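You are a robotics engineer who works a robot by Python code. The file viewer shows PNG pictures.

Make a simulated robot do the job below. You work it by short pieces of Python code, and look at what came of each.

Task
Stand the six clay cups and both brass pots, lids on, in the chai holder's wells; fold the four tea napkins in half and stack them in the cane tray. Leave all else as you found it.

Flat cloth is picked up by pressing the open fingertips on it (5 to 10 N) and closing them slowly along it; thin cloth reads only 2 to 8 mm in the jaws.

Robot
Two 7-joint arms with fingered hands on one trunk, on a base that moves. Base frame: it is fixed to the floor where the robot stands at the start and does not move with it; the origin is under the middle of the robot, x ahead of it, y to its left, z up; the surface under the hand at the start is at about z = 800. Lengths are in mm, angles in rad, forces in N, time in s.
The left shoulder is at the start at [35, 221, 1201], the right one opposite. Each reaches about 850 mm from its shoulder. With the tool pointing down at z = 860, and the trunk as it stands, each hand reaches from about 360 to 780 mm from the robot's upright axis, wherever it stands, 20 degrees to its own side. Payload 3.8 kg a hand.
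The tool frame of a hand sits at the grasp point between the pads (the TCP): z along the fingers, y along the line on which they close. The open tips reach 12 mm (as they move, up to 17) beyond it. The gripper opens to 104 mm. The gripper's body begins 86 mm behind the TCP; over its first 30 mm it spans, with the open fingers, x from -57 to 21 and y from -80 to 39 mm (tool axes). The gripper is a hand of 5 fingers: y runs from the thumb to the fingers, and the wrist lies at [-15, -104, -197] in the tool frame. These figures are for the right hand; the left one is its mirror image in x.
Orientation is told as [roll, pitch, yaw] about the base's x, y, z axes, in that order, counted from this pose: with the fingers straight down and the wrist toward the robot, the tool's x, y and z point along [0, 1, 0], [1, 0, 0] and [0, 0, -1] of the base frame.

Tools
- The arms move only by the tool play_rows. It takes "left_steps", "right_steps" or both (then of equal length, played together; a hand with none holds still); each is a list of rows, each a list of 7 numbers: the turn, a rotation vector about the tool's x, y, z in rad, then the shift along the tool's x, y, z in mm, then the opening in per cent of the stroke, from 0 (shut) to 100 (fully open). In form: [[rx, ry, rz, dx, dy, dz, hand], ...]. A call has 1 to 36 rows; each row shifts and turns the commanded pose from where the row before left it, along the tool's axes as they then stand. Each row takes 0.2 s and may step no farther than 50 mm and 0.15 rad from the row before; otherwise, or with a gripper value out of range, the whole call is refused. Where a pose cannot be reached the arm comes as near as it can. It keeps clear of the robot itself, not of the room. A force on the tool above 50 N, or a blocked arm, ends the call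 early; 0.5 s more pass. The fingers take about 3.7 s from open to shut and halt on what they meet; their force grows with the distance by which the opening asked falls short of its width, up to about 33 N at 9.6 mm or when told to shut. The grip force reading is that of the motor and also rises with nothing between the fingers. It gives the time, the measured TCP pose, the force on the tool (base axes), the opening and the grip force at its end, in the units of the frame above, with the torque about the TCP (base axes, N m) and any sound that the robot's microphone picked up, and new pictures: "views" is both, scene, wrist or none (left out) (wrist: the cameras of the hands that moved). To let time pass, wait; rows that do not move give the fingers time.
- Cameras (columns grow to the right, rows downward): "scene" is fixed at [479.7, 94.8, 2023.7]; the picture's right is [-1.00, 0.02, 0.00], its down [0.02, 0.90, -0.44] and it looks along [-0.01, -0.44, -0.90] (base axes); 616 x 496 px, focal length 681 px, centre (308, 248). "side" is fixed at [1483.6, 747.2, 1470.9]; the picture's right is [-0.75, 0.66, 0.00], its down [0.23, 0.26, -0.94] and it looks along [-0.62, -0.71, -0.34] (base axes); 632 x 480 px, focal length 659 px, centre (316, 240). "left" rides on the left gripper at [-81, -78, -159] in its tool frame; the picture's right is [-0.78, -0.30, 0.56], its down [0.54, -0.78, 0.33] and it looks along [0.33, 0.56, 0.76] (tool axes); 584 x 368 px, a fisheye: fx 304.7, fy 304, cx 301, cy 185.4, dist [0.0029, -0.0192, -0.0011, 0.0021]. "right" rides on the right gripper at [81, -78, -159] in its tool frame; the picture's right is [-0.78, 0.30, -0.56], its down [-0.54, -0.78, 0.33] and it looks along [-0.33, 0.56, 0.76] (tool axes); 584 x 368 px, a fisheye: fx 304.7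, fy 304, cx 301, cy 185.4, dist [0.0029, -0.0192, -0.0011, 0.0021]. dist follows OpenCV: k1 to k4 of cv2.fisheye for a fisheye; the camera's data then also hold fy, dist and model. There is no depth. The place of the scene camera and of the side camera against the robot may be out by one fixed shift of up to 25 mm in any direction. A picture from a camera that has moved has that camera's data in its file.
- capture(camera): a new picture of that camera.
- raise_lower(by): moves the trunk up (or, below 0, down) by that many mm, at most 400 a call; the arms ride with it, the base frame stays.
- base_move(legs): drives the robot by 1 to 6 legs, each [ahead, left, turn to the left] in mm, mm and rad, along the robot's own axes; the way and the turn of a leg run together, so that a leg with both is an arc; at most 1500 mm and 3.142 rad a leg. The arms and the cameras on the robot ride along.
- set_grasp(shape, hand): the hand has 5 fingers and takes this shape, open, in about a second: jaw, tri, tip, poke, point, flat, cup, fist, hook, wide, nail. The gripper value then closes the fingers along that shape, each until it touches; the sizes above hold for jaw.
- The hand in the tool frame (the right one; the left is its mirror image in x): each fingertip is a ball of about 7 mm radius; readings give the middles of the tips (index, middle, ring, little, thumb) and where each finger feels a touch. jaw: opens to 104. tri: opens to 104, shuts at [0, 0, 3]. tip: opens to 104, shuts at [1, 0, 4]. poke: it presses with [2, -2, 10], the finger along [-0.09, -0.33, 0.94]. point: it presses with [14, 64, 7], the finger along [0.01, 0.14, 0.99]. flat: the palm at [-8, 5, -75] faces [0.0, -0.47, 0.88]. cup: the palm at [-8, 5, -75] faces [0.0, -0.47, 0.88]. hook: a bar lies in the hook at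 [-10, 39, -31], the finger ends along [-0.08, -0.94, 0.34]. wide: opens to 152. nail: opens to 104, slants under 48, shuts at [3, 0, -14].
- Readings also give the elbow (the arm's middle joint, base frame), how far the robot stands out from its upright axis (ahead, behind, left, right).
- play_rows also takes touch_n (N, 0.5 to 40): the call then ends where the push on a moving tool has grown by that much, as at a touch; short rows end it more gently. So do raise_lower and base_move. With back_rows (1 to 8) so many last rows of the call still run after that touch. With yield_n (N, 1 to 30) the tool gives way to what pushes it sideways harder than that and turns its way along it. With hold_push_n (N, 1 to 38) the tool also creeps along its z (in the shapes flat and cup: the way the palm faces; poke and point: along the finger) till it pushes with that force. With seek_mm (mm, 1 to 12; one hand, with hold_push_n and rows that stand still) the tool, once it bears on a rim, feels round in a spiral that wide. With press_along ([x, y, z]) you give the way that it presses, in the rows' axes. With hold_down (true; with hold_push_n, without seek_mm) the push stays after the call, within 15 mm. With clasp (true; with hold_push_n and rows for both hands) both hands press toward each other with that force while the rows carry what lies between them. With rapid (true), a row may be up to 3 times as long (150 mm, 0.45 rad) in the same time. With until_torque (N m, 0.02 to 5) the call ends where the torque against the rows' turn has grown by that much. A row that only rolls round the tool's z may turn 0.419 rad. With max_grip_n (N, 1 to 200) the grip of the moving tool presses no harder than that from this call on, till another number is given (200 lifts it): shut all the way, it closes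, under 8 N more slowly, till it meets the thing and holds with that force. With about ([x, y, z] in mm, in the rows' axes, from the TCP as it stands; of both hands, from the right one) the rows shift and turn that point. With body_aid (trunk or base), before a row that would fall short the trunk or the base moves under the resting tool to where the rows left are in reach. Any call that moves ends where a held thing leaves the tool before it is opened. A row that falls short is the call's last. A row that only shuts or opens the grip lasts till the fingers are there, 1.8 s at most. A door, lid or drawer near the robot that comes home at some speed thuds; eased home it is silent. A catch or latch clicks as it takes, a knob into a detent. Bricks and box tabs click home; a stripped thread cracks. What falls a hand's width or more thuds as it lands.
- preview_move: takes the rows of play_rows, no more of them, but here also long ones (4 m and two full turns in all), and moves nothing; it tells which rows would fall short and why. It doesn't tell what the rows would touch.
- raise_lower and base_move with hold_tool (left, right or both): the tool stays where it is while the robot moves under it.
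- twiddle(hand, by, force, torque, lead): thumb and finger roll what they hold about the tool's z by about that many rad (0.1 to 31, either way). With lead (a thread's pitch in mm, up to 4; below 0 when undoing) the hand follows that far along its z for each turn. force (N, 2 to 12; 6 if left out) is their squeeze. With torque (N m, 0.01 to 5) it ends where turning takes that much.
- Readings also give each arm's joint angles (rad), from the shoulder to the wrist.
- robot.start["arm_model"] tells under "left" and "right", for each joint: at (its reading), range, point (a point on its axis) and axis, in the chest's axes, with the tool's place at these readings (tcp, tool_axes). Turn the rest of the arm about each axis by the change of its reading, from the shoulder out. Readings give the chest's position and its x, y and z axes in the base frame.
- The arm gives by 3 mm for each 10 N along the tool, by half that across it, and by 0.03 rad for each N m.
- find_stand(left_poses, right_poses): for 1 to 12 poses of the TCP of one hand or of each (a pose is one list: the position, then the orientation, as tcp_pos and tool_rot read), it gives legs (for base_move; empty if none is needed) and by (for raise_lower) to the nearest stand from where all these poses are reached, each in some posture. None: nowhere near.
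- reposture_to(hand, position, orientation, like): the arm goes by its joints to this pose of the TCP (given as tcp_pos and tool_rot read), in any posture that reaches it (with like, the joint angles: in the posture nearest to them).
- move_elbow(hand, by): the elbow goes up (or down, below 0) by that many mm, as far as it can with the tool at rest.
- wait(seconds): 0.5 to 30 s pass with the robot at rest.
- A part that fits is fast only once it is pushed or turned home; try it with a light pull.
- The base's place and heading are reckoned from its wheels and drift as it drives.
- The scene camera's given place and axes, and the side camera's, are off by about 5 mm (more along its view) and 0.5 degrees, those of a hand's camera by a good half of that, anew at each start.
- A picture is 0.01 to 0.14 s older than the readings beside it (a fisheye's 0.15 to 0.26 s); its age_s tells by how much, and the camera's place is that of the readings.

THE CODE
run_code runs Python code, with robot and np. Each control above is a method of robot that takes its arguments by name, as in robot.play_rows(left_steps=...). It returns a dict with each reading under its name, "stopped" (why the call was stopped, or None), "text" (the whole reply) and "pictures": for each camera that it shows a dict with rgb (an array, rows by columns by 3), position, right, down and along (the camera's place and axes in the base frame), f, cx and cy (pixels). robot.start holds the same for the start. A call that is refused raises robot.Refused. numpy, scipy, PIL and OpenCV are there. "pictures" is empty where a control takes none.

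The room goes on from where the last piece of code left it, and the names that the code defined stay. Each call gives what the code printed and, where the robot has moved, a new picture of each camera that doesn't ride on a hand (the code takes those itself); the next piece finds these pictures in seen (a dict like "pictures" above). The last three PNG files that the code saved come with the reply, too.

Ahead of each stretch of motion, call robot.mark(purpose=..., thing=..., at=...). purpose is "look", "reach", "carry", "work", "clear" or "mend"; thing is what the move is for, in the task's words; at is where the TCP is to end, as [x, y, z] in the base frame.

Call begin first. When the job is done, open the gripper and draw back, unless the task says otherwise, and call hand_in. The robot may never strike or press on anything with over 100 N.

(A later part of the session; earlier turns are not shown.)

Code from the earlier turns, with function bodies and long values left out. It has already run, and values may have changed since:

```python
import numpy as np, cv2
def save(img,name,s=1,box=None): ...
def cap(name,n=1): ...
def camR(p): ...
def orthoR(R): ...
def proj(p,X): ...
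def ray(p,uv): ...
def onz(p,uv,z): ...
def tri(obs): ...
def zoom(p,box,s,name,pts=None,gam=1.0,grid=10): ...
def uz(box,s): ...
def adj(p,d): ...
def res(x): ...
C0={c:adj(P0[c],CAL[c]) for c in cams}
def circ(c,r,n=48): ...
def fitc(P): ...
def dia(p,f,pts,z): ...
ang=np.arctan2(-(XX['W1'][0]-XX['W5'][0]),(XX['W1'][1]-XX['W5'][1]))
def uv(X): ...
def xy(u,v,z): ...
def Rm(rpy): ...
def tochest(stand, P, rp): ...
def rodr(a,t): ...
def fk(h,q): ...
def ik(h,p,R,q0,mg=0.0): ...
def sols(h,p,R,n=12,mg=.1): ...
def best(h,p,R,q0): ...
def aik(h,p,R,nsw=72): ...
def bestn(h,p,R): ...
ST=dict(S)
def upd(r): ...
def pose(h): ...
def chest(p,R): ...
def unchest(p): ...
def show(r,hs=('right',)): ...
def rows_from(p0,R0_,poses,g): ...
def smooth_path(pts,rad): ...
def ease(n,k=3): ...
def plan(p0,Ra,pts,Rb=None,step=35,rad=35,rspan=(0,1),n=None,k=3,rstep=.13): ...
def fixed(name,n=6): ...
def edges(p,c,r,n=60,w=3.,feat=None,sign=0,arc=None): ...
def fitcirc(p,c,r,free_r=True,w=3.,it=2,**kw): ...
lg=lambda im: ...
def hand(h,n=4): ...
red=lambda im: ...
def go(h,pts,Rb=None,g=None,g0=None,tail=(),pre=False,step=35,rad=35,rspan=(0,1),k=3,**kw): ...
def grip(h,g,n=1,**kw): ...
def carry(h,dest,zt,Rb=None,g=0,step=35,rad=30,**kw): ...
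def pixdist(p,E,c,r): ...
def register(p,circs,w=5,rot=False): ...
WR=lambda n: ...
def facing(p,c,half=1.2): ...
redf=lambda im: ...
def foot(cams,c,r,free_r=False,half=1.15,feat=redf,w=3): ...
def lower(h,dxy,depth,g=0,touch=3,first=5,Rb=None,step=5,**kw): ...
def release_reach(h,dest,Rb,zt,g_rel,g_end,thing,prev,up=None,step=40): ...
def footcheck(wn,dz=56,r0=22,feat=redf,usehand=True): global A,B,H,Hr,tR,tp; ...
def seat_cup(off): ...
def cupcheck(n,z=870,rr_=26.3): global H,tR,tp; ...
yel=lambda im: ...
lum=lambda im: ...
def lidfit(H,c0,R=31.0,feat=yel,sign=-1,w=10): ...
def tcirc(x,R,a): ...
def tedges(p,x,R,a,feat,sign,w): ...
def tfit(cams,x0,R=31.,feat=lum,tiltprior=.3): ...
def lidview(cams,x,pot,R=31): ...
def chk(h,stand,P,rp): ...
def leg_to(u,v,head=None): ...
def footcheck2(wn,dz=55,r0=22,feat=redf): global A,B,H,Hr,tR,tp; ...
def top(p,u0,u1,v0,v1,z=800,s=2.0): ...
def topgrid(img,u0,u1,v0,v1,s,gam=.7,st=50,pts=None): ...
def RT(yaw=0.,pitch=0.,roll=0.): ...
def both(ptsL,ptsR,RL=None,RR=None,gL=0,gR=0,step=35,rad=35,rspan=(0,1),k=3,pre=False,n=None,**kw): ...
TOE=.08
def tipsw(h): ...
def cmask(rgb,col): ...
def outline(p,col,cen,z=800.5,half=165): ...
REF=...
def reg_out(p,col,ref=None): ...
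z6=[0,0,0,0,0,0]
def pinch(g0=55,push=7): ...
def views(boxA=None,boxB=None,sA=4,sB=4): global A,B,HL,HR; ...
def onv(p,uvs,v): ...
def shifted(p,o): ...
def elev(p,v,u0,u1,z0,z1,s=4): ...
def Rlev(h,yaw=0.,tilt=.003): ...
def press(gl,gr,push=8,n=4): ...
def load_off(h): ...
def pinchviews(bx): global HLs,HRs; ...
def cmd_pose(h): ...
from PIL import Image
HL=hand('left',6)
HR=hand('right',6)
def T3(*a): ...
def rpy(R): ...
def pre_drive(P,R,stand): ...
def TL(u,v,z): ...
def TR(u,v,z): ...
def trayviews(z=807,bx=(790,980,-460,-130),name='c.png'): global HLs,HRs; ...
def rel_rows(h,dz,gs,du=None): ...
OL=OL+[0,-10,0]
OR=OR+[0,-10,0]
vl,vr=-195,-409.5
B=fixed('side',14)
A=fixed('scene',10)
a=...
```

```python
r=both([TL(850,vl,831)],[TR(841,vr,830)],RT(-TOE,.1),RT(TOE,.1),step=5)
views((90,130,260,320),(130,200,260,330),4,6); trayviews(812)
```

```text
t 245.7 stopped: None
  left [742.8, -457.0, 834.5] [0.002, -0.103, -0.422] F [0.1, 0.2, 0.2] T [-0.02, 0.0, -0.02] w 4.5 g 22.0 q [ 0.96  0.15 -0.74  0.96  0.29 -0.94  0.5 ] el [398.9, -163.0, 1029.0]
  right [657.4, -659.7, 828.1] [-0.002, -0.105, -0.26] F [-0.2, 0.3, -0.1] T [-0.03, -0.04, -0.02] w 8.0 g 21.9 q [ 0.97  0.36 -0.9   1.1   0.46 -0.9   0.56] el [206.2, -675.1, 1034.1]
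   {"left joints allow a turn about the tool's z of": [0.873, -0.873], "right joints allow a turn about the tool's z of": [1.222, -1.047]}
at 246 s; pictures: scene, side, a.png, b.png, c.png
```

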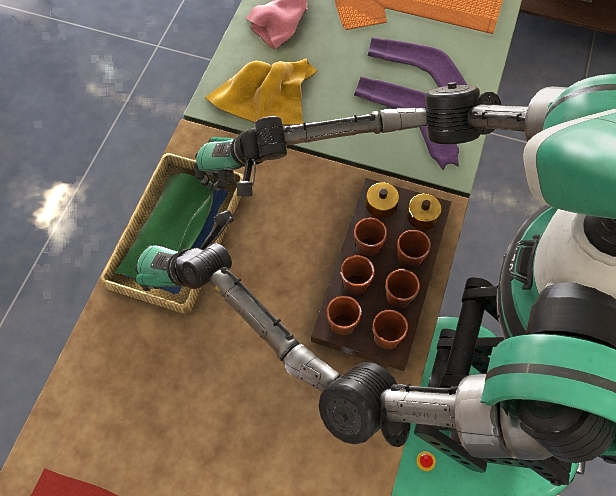

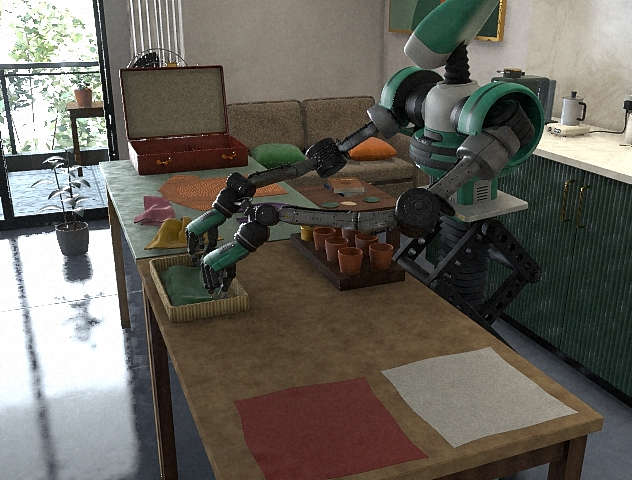

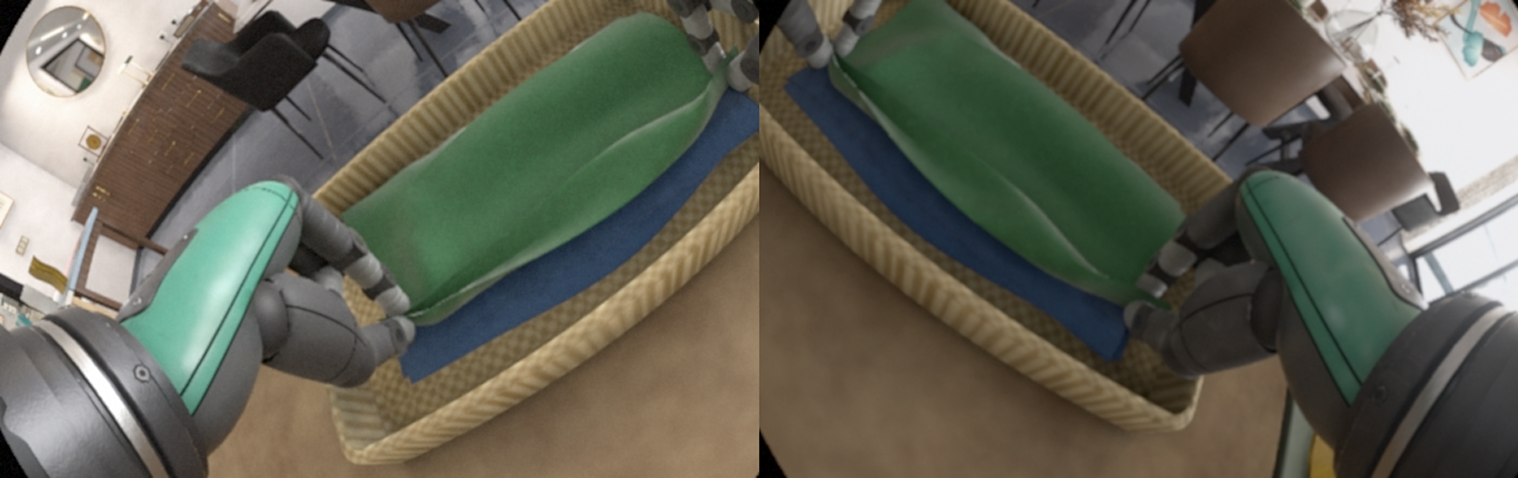

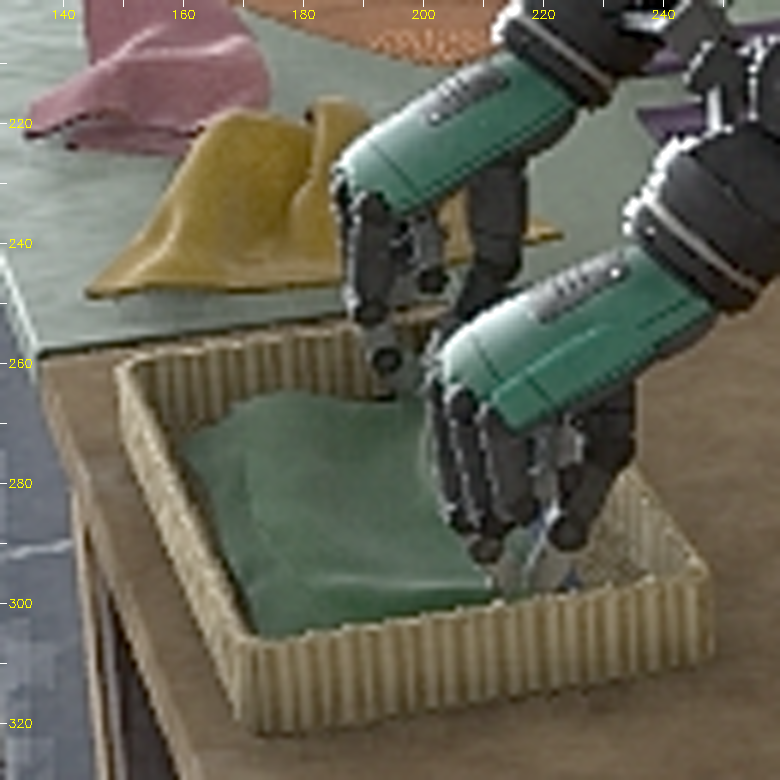

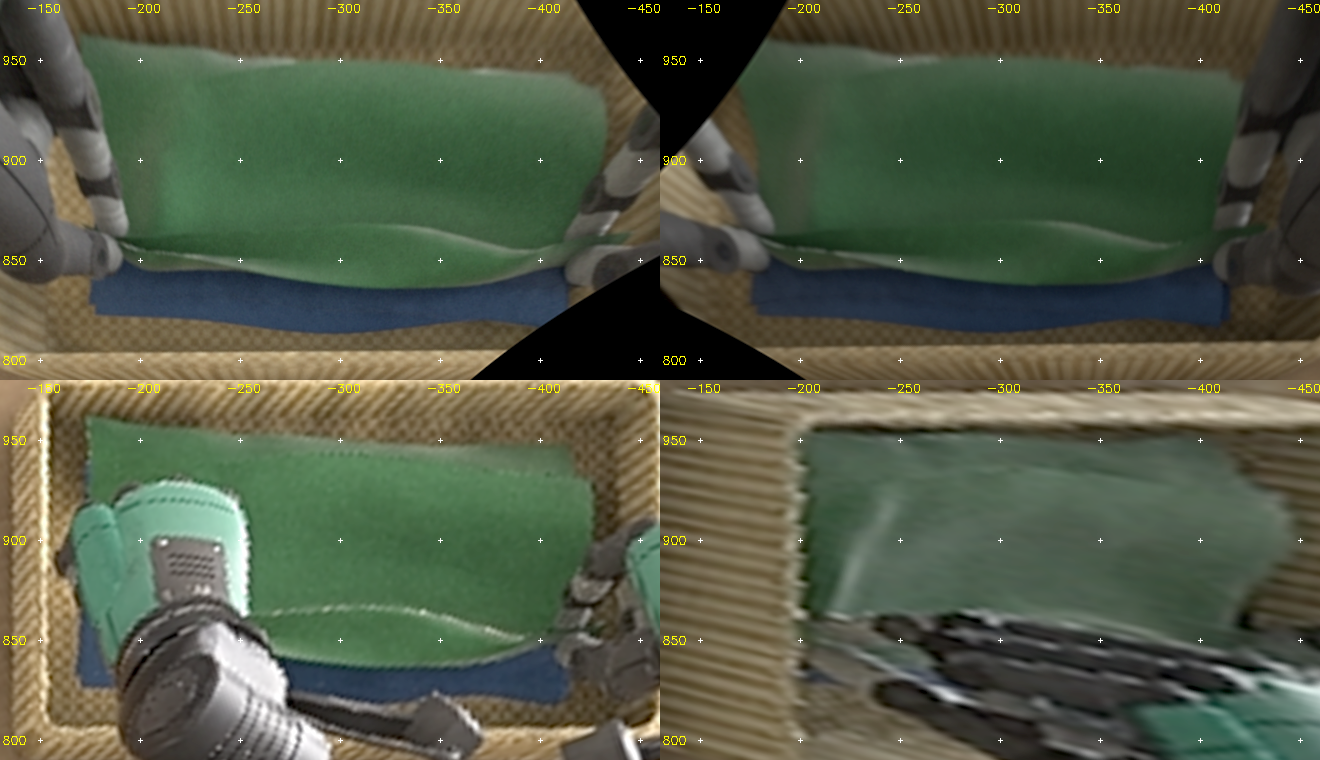

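```python
robot.mark(purpose='clear',thing='green tea napkin',at=[float(x) for x in xy(845,-300,885)])
dz=[0,0,.5,1,2,6,12,15,15]; gs=[26]*9; du=[0,1,1.5,1.5,0,0,0,0,0]
r=upd(robot.play_rows(left_steps=rel_rows('left',dz,gs,du),right_steps=rel_rows('right',dz,gs,du))); show(r,('left','right'))
views((90,130,260,320),(130,200,260,330),4,6); trayviews(815)
```

```text
t 249.0 stopped: None
  left [745.8, -457.9, 885.3] [0.002, -0.103, -0.422] F [0.1, -0.5, -0.6] T [0.05, -0.04, 0.04] w 27.0 g 0.0 q [ 1.    0.17 -0.71  1.05  0.32 -1.06  0.48] el [408.0, -160.0, 1040.0]
  right [660.3, -661.5, 880.4] [-0.002, -0.105, -0.262] F [-0.6, 0.1, -0.1] T [-0.01, -0.07, -0.01] w 24.5 g 0.1 q [ 1.02  0.39 -0.87  1.18  0.5  -1.02  0.54] el [210.1, -685.1, 1047.8]
   {"left joints allow a turn about the tool's z of": [0.873, -0.873], "right joints allow a turn about the tool's z of": [1.222, -1.047]}
at 249 s; pictures: scene, side, a.png, b.png, c.png
```

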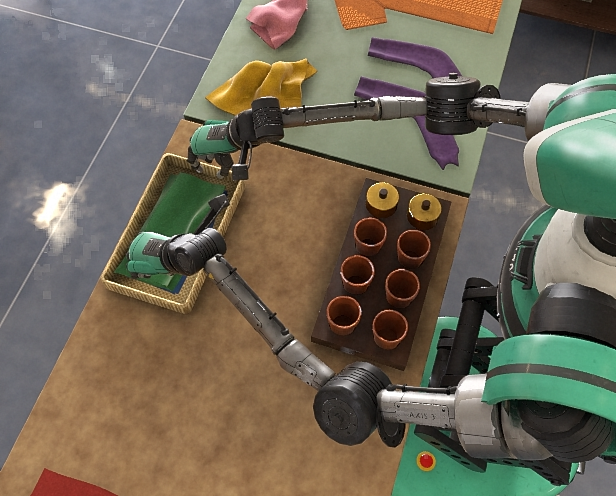

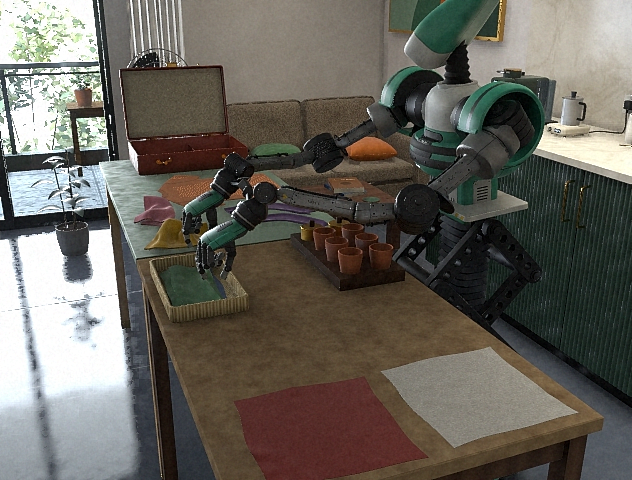

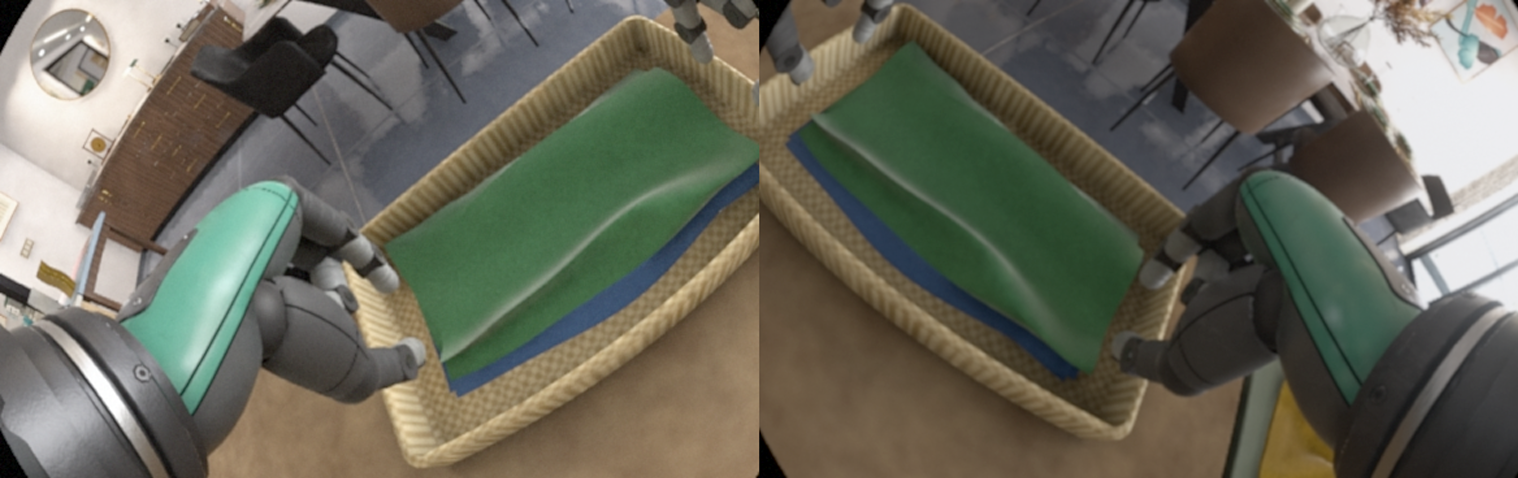

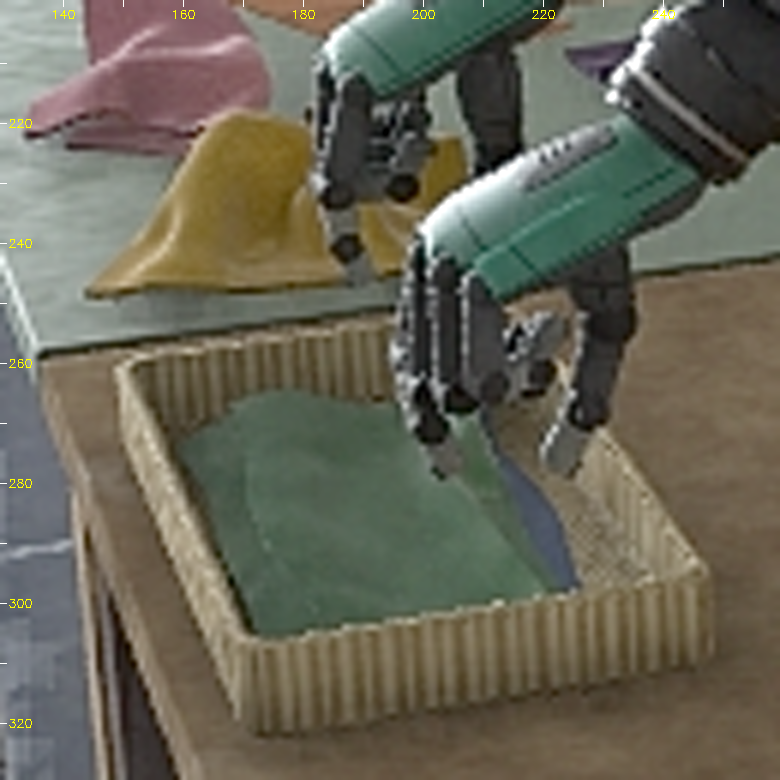

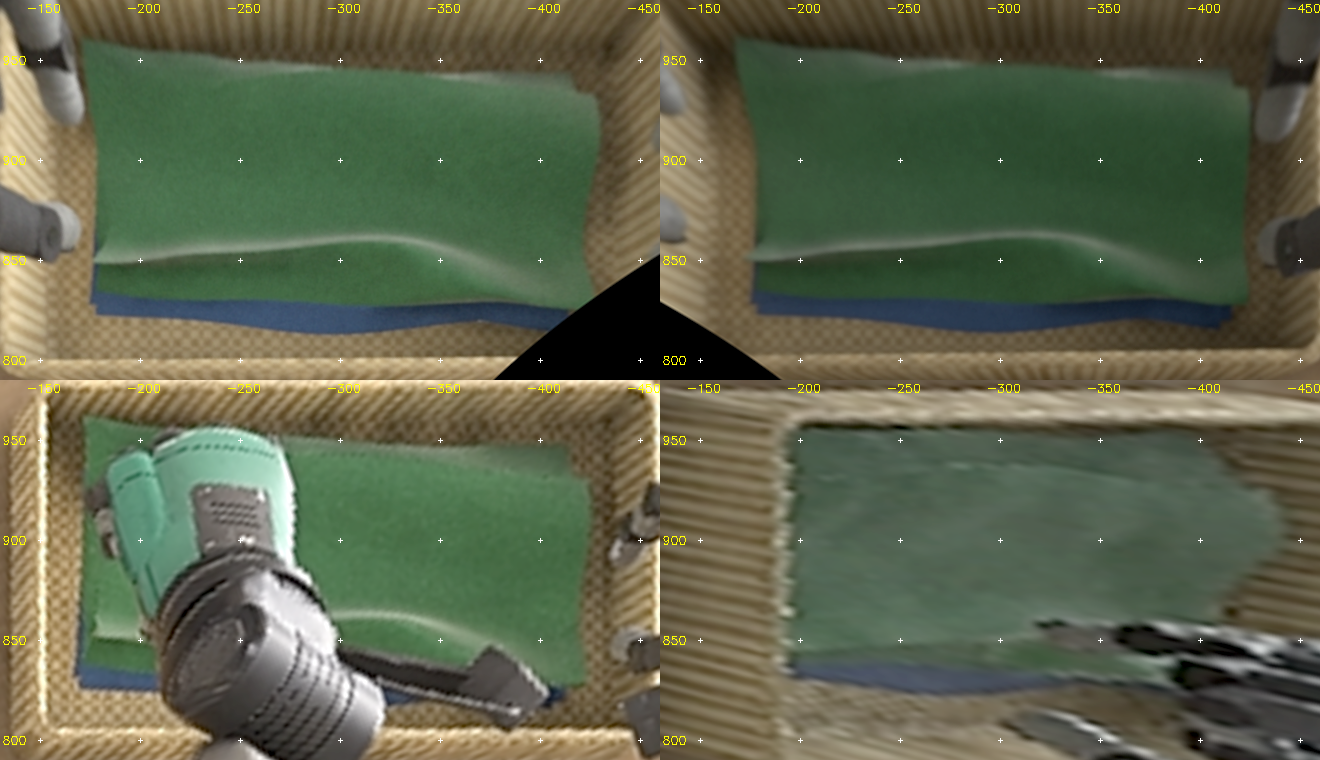

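```python
g=REF['red']; print(g.min(0),g.max(0))
for v_ in (215,230,320,410,425):
    k=abs(g[:,1]-v_)<1.5; print(v_,np.round([g[k,0].min(),g[k,0].max()],1) if k.any() else None)
for u_ in (760,800,840):
    k=abs(g[:,0]-u_)<1.5; print('u',u_,np.round([g[k,1].min(),g[k,1].max()],1) if k.any() else None)
ry=-0.04
for st in ((90,320,0),(100,320,0),(100,330,-.03),(110,320,0),(120,290,0),(130,250,0.08),(150,200,.15)):
    print(st,chk('left',st,(808,428,812),[0,0,ry-TOE]),chk('right',st,(799,216,812),[0,0,ry+TOE]))
A=fixed('scene',6)
bx=(0,480,-700,100)
Image.fromarray(np.hstack([topgrid(top(C0['scene'],*bx,z=z_,s=1),*bx,1,st=100) for z_ in (250,)]+[topgrid(top(A,*bx,z=250,s=1),*bx,1,st=100)])).save('a.png')
zoom(C0['side'],(480,380,632,480),6,'b.png',gam=.6)
```

```text
[669.5 196. ] [937.  453.5]
215 [669.5 921.5]
230 [671.5 921.5]
320 [678.  933.5]
410 [685. 927.]
425 [694.5 927.5]
u 760 [201.5 451. ]
u 800 [197.  448.5]
u 840 [196.5 444.5]
(90, 320, 0) -1.00  0.56(q4 0.61 el z 1107)
(100, 320, 0)  0.59(q4 0.63 el z 1108)  0.63(q4 0.74 el z 1106)
(100, 330, -0.03)  0.64(q4 0.69 el z 1109)  0.58(q4 0.67 el z 1106)
(110, 320, 0)  0.66(q4 0.75 el z 1108)  0.68(q4 0.84 el z 1106)
(120, 290, 0)  0.78(q4 0.89 el z 1103)  0.64(q4 0.87 el z 1102)
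(130, 250, 0.08)  0.74(q4 0.84 el z 1111)  0.72(q4 1.01 el z 1102)
(150, 200, 0.15)  0.78(q4 0.87 el z 1104)  0.75(q4 1.13 el z 1099)
at 249 s; pictures: a.png, b.png
```

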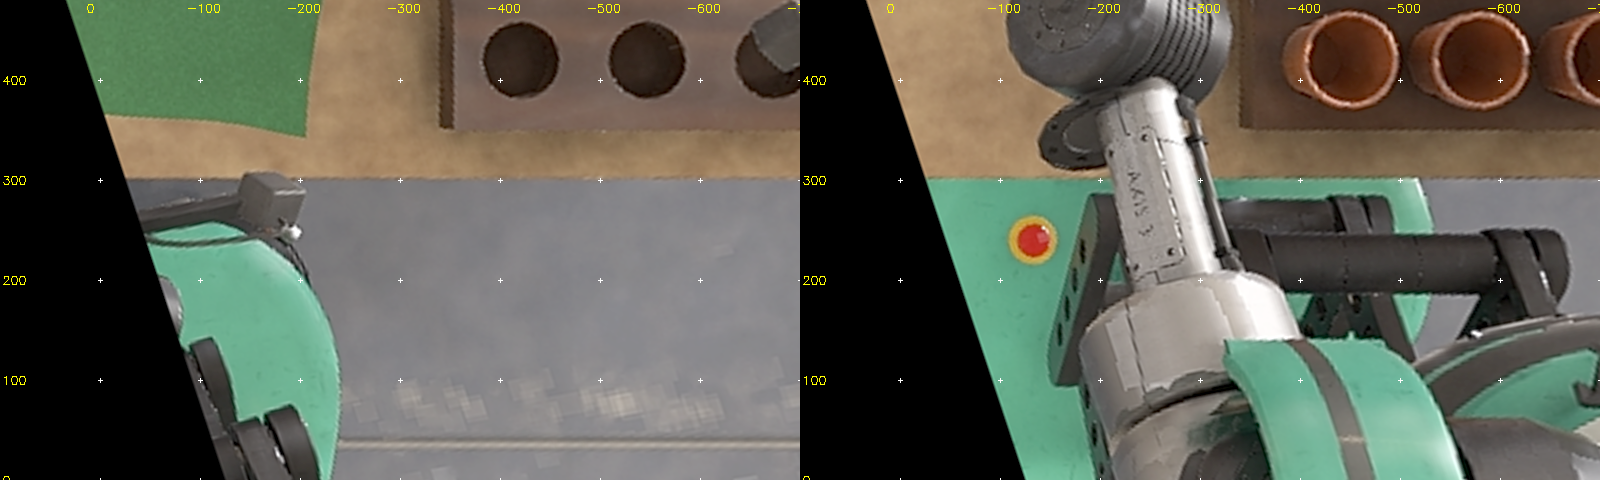

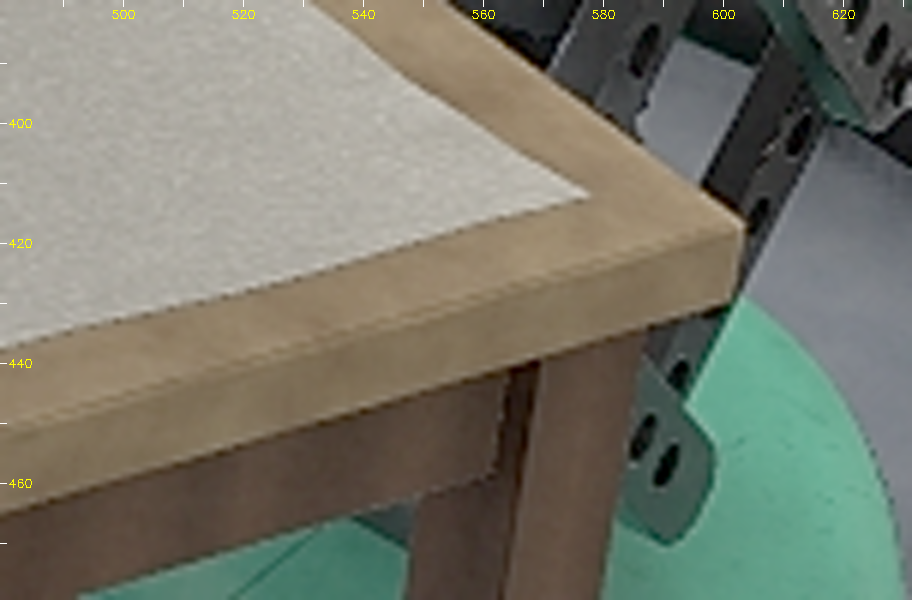

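```python
RS=(104,322,-0.01)
robot.mark(purpose='reach',thing='red tea napkin',at=[float(x) for x in xy(803,322,812)])
r=upd(robot.base_move(legs=[leg_to(RS[0],RS[1],ang+RS[2])])); show(r,('left','right')); print(r['robot x, y, heading'],uv(np.r_[r['robot x, y, heading'][:2],0]))
print(uv(pose('left')[0]),uv(pose('right')[0]))
views((90,130,260,320),(130,220,260,330),4,6)
for h,p_ in (('left',HL),('right',HR)): print(h,reg_out(p_,'red'))
print(OL,OR)
```

```text
t 256.9 stopped: stopped in leg 1: the robot was blocked (the scanner: something stands in the base's way); the commanded pose is now the measured one
  left [874.7, 45.7, 885.3] [0.002, -0.103, -0.422] F [-0.4, 0.1, 0.0] T [-0.02, -0.06, 0.02] w 27.0 g 0.0 q [ 1.    0.16 -0.71  1.04  0.32 -1.06  0.48] el [536.0, 341.8, 1040.8]
  right [788.9, -158.2, 880.0] [-0.002, -0.105, -0.262] F [-0.2, -0.2, 0.0] T [0.02, -0.02, 0.01] w 24.5 g 0.0 q [ 1.02  0.39 -0.87  1.18  0.5  -1.02  0.54] el [338.0, -182.0, 1047.8]
   {'stops so far': 1, 'stopped in leg 1': "the robot was blocked (the scanner: something stands in the base's way); the commanded pose is now the measured one"}
[185.5, 202.0, -0.344] [107.398 252.349   0.   ]
[809.229 335.167 885.3  ] [796.443 114.32  880.   ]
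left (array([ 1.735, -4.988, -3.464]), 0.5559482421363902, 403)
right (array([ 5.277, -1.104,  2.49 ]), 0.701748120347325, 415)
[ -2.2 -12.2  -3. ] [ 1.7 -6.3  1.9]
at 257 s; pictures: scene, side, a.png, b.png, c.png
```

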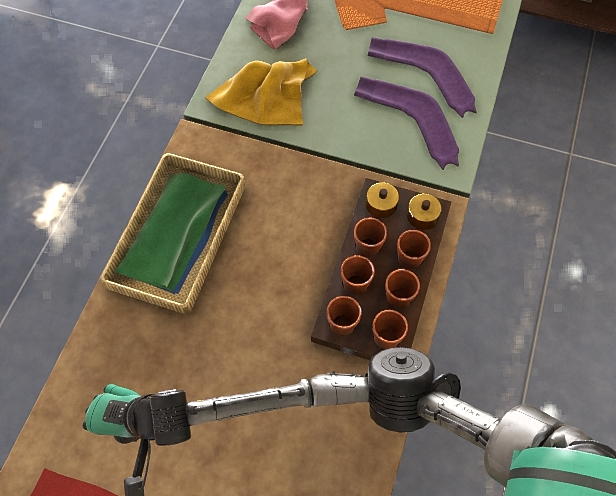

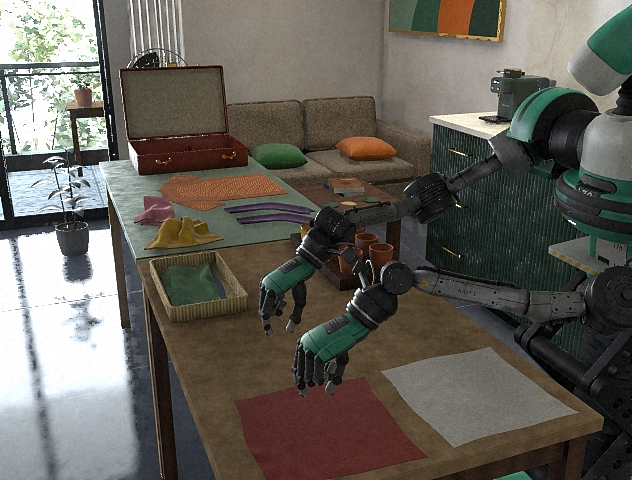

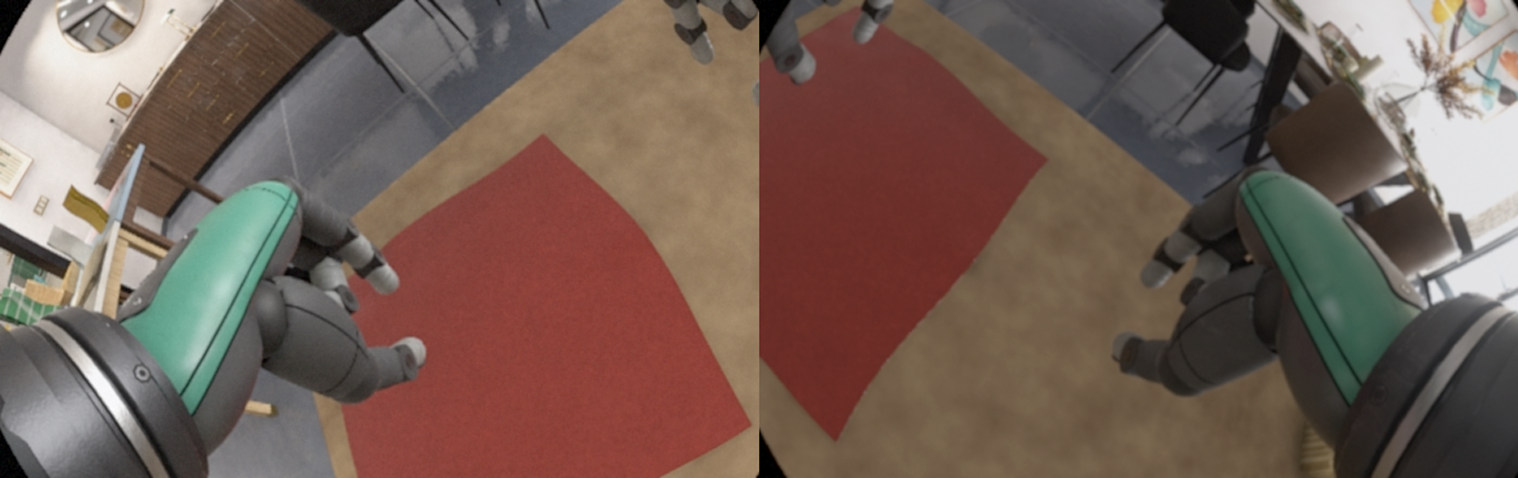

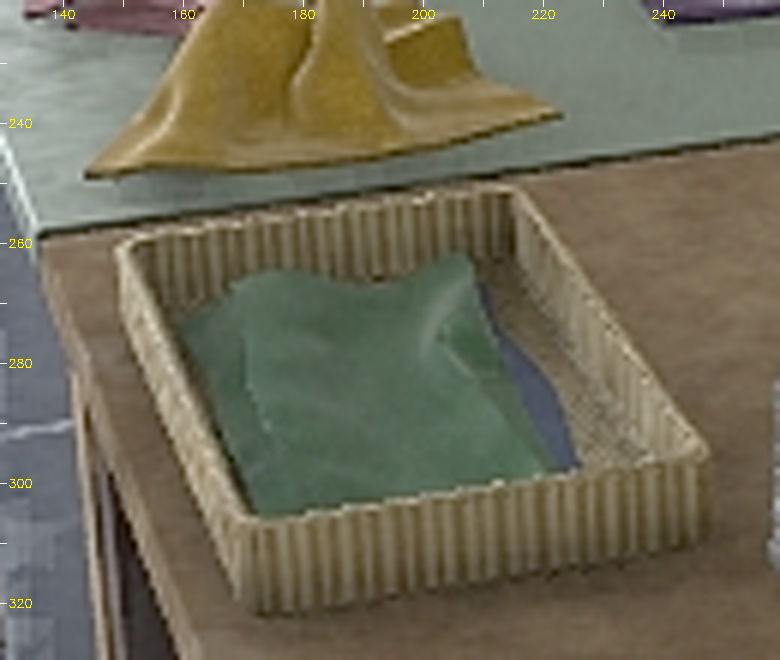

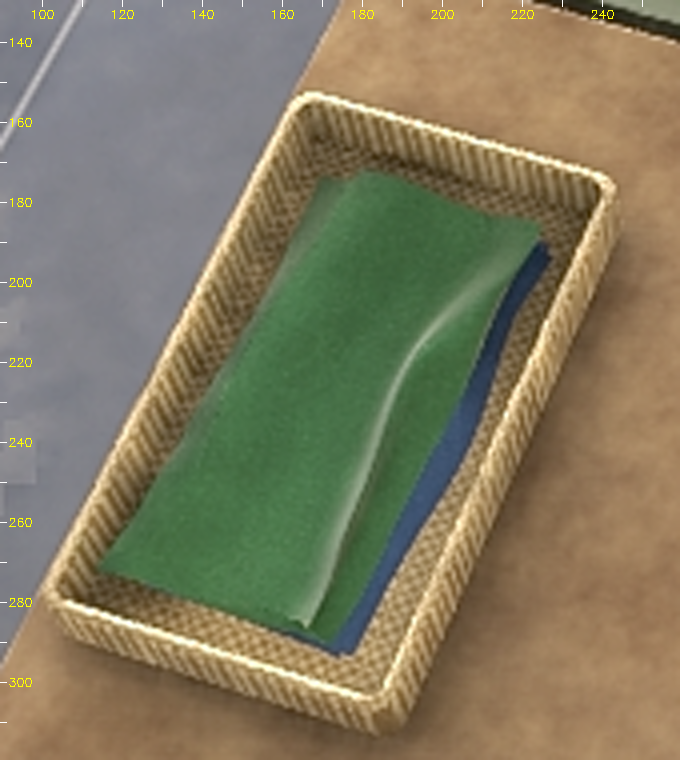

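```python
print(r['text'][:600])
OL=np.array([1.7,-5.0,-3.3]); OR=np.array([5.3,-1.1,2.1])
HLs,HRs=shifted(HL,OL),shifted(HR,OR)
bx=(640,960,170,480)
RL_=np.array([808,428.]); RR_=np.array([799,217.])
Image.fromarray(np.hstack([topgrid(top(p_,*bx,z=799,s=1.6),*bx,1.6,pts=[RL_,RR_]) for p_ in (HLs,HRs,B)])).save('a.png')
st=(107.4,252.3,-0.0035)
print(chk('left',st,(806,433,812),[0,0,ry-TOE]),chk('right',st,(794,218,812),[0,0,ry+TOE]))
a=([TL(*RL_,858),TL(*RL_,816)],[TR(*RR_,858),TR(*RR_,816)],RT(ry-TOE,0),RT(ry+TOE,0),58,58)
print(both(*a,step=18,rad=30,pre=True))
a=([TL(*RL_,858),TL(*RL_,804)],[TR(*RR_,858),TR(*RR_,804)],RT(ry-TOE,0),RT(ry+TOE,0),58,58)
print(both(*a,step=18,rad=30,pre=True))
```

```text
clock: 256.9
left_tcp_pos: [874.7, 45.7, 885.3]
left_tool_rot: [0.002, -0.103, -0.422]
left_ft_force: [-0.4, 0.1, 0.0]
left_ft_torque: [-0.02, -0.06, 0.02]
left_gripper_width: 27.0
left_finger_force: 0.0
left_shape: tip
left_fingertips: [[-0.4, 21.2, 4.5], [8.4, -4.7, -46.9], [25.3, -7.4, -55.5], [35.8, -8.7, -61.8], [-0.3, -22.3, 3.4]]
left_joint angles: [1.005, 0.164, -0.707, 1.045, 0.318, -1.056, 0.482]
left_elbow: [536.0, 341.8, 1040.8]
right_tcp_pos: [788.9, -158.2, 880.0]
right_tool_rot: [-0.002, -0.105, -0.262]
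right_ft_force: [-0.2, -0.2, 0.0]
right_ft_torque: [0.02, -0.02, 0.01]
right
 0.78(q4 0.82 el z 1078) -1.00
(10, 'every row is in reach\nleft fingertips at the last pose, as now bent (base frame): [[923.0, 129.0, 816.0], [904.0, 148.0, 867.0], [909.0, 164.0, 876.0], [912.0, 175.0, 882.0], [885.0, 148.0, 817.0]]\nright fingertips at the last pose, as now bent (base frame): [[841.0, -66.0, 809.0], [814.0, -67.0, 861.0], [807.0, -81.0, 869.0], [802.0, -91.0, 876.0], [801.0, -53.0, 811.0]]')
(11, 'every row is in reach\nleft fingertips at the last pose, as now bent (base frame): [[923.0, 129.0, 804.0], [904.0, 148.0, 855.0], [909.0, 164.0, 864.0], [912.0, 175.0, 870.0], [885.0, 148.0, 805.0]]\nright fingertips at the last pose, as now bent (base frame): [[841.0, -66.0, 797.0], [814.0, -67.0, 849.0], [807.0, -81.0, 857.0], [802.0, -91.0, 864.0], [801.0, -53.0, 799.0]]')
at 257 s; pictures: scene, side, a.png
```

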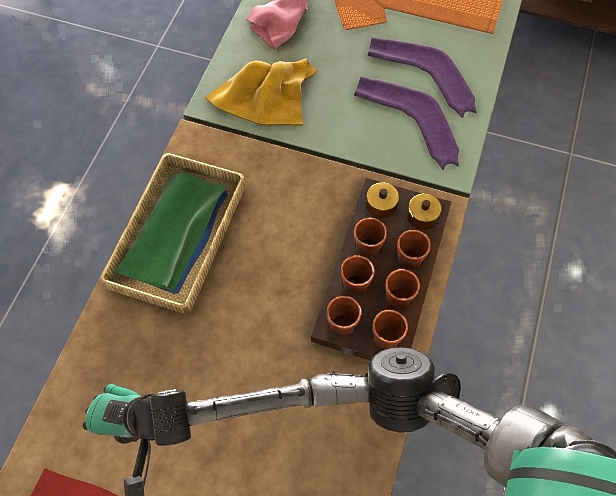

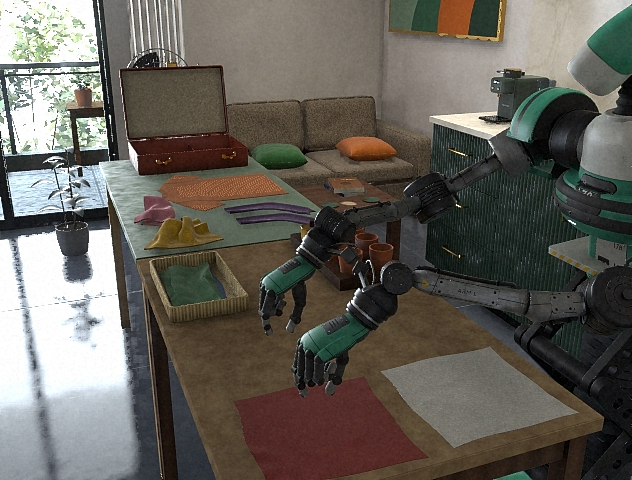

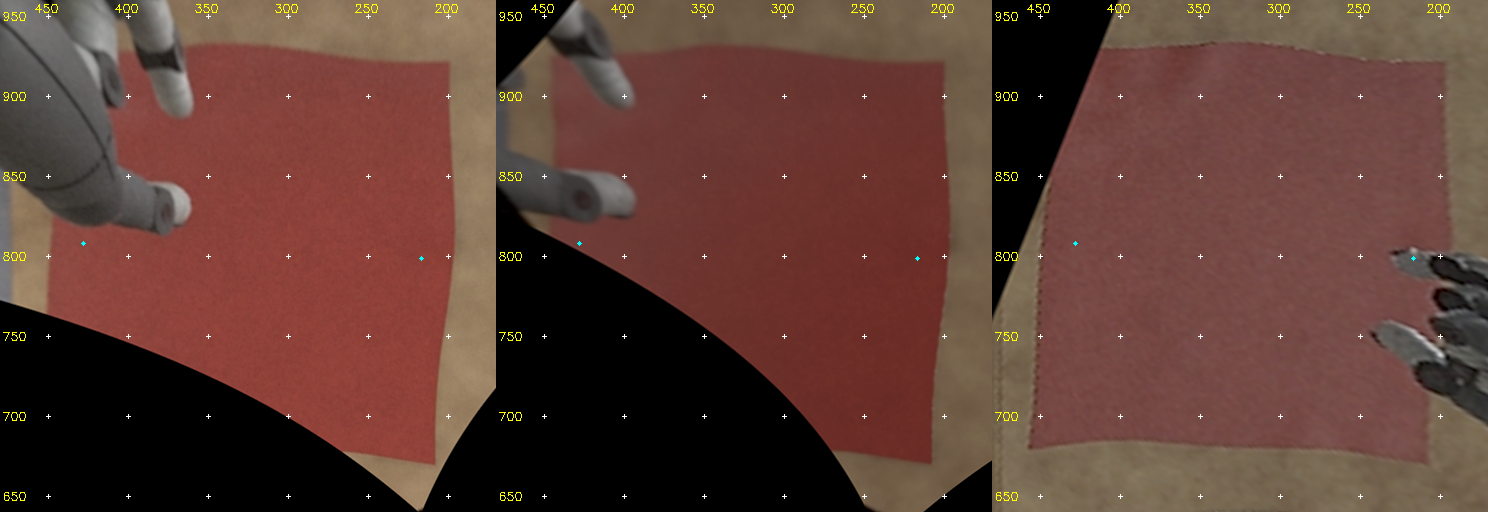

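```python
a=([TL(*RL_,858),TL(*RL_,817)],[TR(*RR_,858),TR(*RR_,817)],RT(ry-TOE,0),RT(ry+TOE,0.0),58,58)
r=both(*a,step=16,rad=30)
T0={h:np.array(ST[h+'_ft_torque']) for h in ('left','right')}
print(uv(tipsw('left'))[[0,4]]+OL,uv(tipsw('right'))[[0,4]]+OR)
if not r['stopped']:
    robot.mark(purpose='work',thing='red tea napkin',at=[float(x) for x in xy(803,322,811)])
    r=press(58,58,7.5,5)
    print(uv(tipsw('left'))[[0,4]]+OL,uv(tipsw('right'))[[0,4]]+OR)
pinchviews((640,960,160,480))
```

```text
t 259.6 stopped: None
  left [905.2, 138.6, 820.7] [-0.002, -0.002, -0.459] F [-0.2, 0.2, -0.4] T [-0.04, -0.04, -0.01] w 59.8 g 0.0 q [ 0.98  0.26 -0.63  0.87  0.52 -0.94  0.19] el [538.9, 373.1, 1038.1]
  right [820.9, -60.0, 814.5] [0.003, -0.002, -0.295] F [-0.4, -0.3, -0.1] T [0.04, -0.06, 0.02] w 58.8 g 0.0 q [ 1.09  0.03 -0.92  0.74  0.39 -0.94  0.63] el [392.9, -90.0, 1055.9]
   {"left joints allow a turn about the tool's z of": [0.524, -1.047], "right joints allow a turn about the tool's z of": [0.524, -0.698], 'stops so far': 1}
[[846.    423.463 813.075]
 [770.877 432.814 813.923]] [[837.159 218.711 812.978]
 [761.377 214.36  813.423]]
t 261.3 stopped: None
  left [904.6, 138.4, 814.9] [0.0, -0.009, -0.459] F [-1.4, 1.5, 7.4] T [-0.04, -0.06, -0.02] w 60.2 g 0.1 q [ 0.97  0.26 -0.63  0.85  0.52 -0.92  0.18] el [537.9, 371.0, 1037.1]
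  right [820.6, -59.3, 811.0] [0.005, 0.002, -0.297] F [-0.2, -0.7, 5.0] T [0.02, 0.02, 0.12] w 60.0 g 0.1 q [ 1.09  0.01 -0.92  0.7   0.39 -0.93  0.62] el [395.0, -85.2, 1058.0]
   {'left_mean force': [-0.71, 0.72, 4.54], 'right_mean force': [-0.16, -0.76, 5.04], 'right_touch': [[2.2, 40.8, 12.6], None, None, None, None], "left joints allow a turn about the tool's z of": [0.524, -0.873], "right joints allow a turn about the tool's z of": [0.524, -0.524], 'stops so far': 1}
load centres [0. 5.] [ -7. -14.]
[[845.531 423.079 807.539]
 [769.311 432.559 807.947]] [[836.632 219.202 809.326]
 [760.979 214.205 810.269]]
at 261 s; pictures: scene, side, a.png, c.png
```

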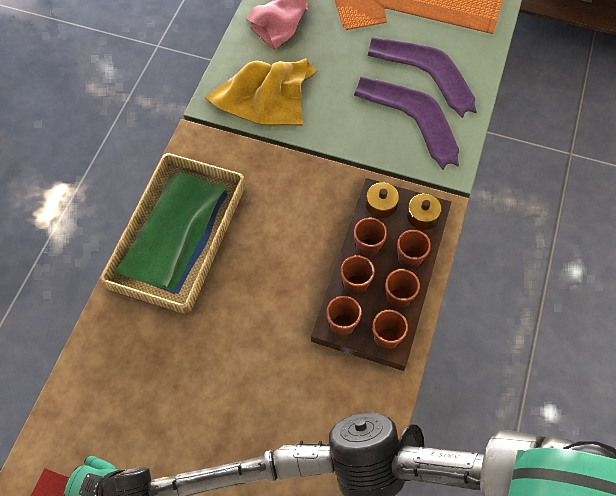

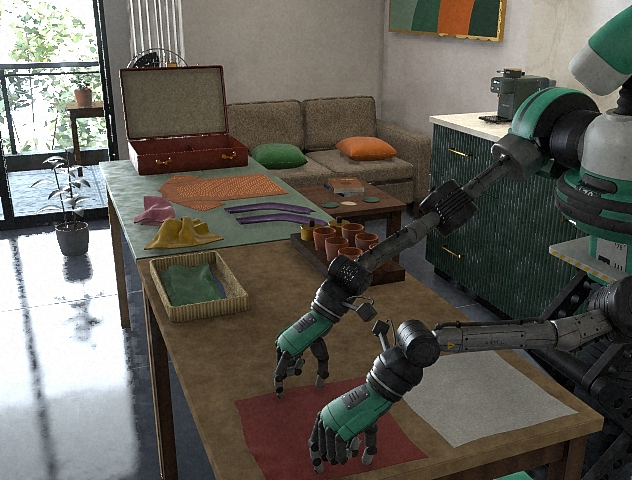

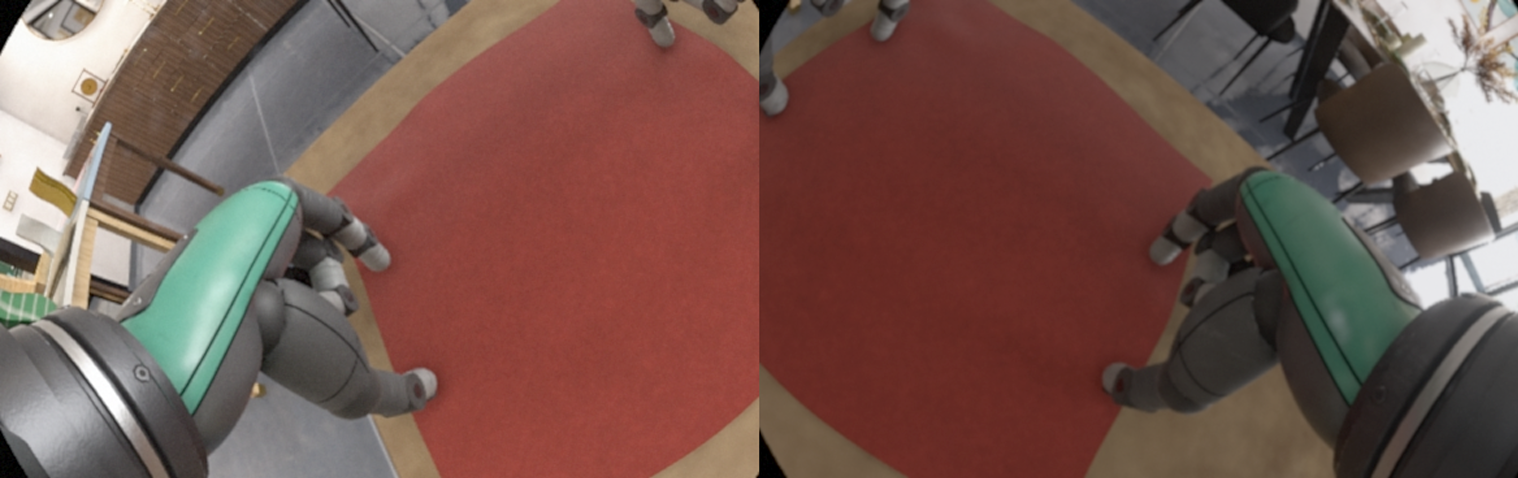

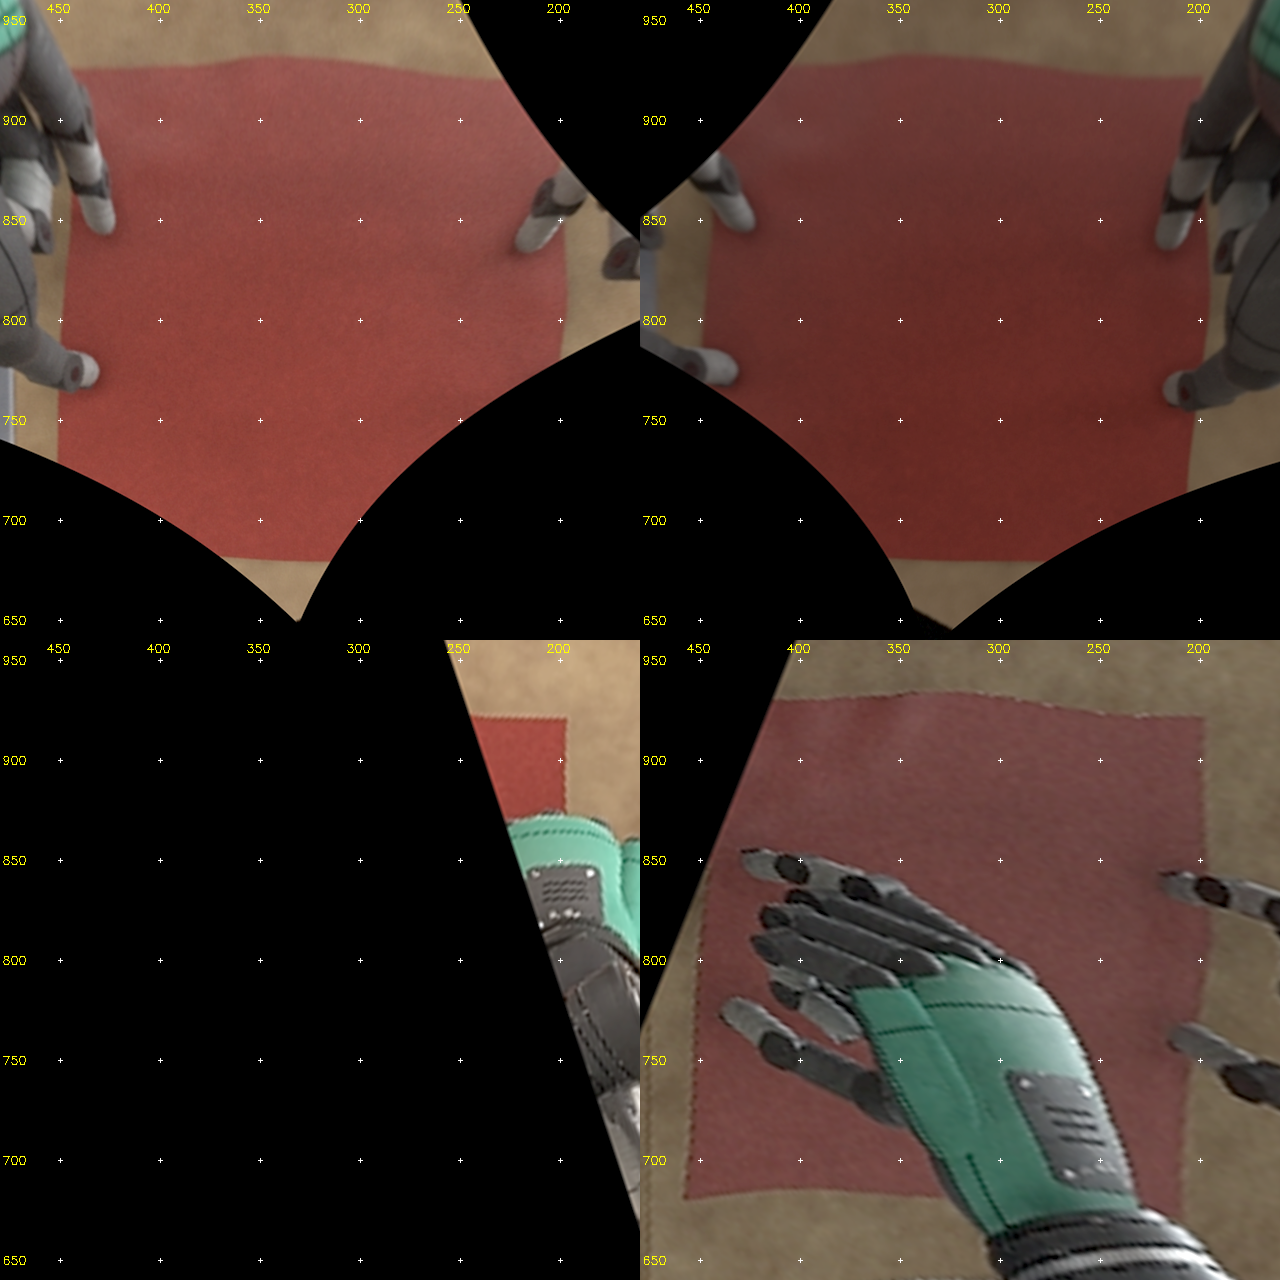

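```python
L=[z6+[58.]]+[z6+[0.]]*4; R_=[[0.005,0,0,0,0,0,58.]]+[z6+[0.]]*4
r=upd(robot.play_rows(left_steps=L,right_steps=R_,hold_push_n=7,max_grip_n=22)); show(r,('left','right'))
pinchviews((640,960,160,480))
zoom(B,(225,360,435,480),5,'b.png',gam=.7)
```

```text
t 263.2 stopped: stopped in row 2 (left hand): the held thing left the tool; the commanded pose is now the measured one
  left [905.6, 136.5, 813.7] [-0.002, -0.007, -0.459] F [0.5, -1.0, 6.9] T [-0.04, -0.01, -0.02] w 19.2 g 0.1 q [ 0.98  0.25 -0.63  0.84  0.52 -0.92  0.19] el [538.9, 370.1, 1037.0]
  right [822.8, -59.1, 810.9] [0.003, 0.002, -0.295] F [-0.7, 0.0, 0.3] T [0.01, -0.08, 0.0] w 23.0 g 22.2 q [ 1.09  0.   -0.92  0.69  0.39 -0.92  0.61] el [396.1, -84.1, 1059.0]
   {"left joints allow a turn about the tool's z of": [0.524, -0.873], "right joints allow a turn about the tool's z of": [0.524, -0.524], 'stops so far': 1, 'stopped in row 2 (left hand)': 'the held thing left the tool; the commanded pose is now the measured one'}
at 265 s; pictures: scene, side, a.png, c.png, b.png
```

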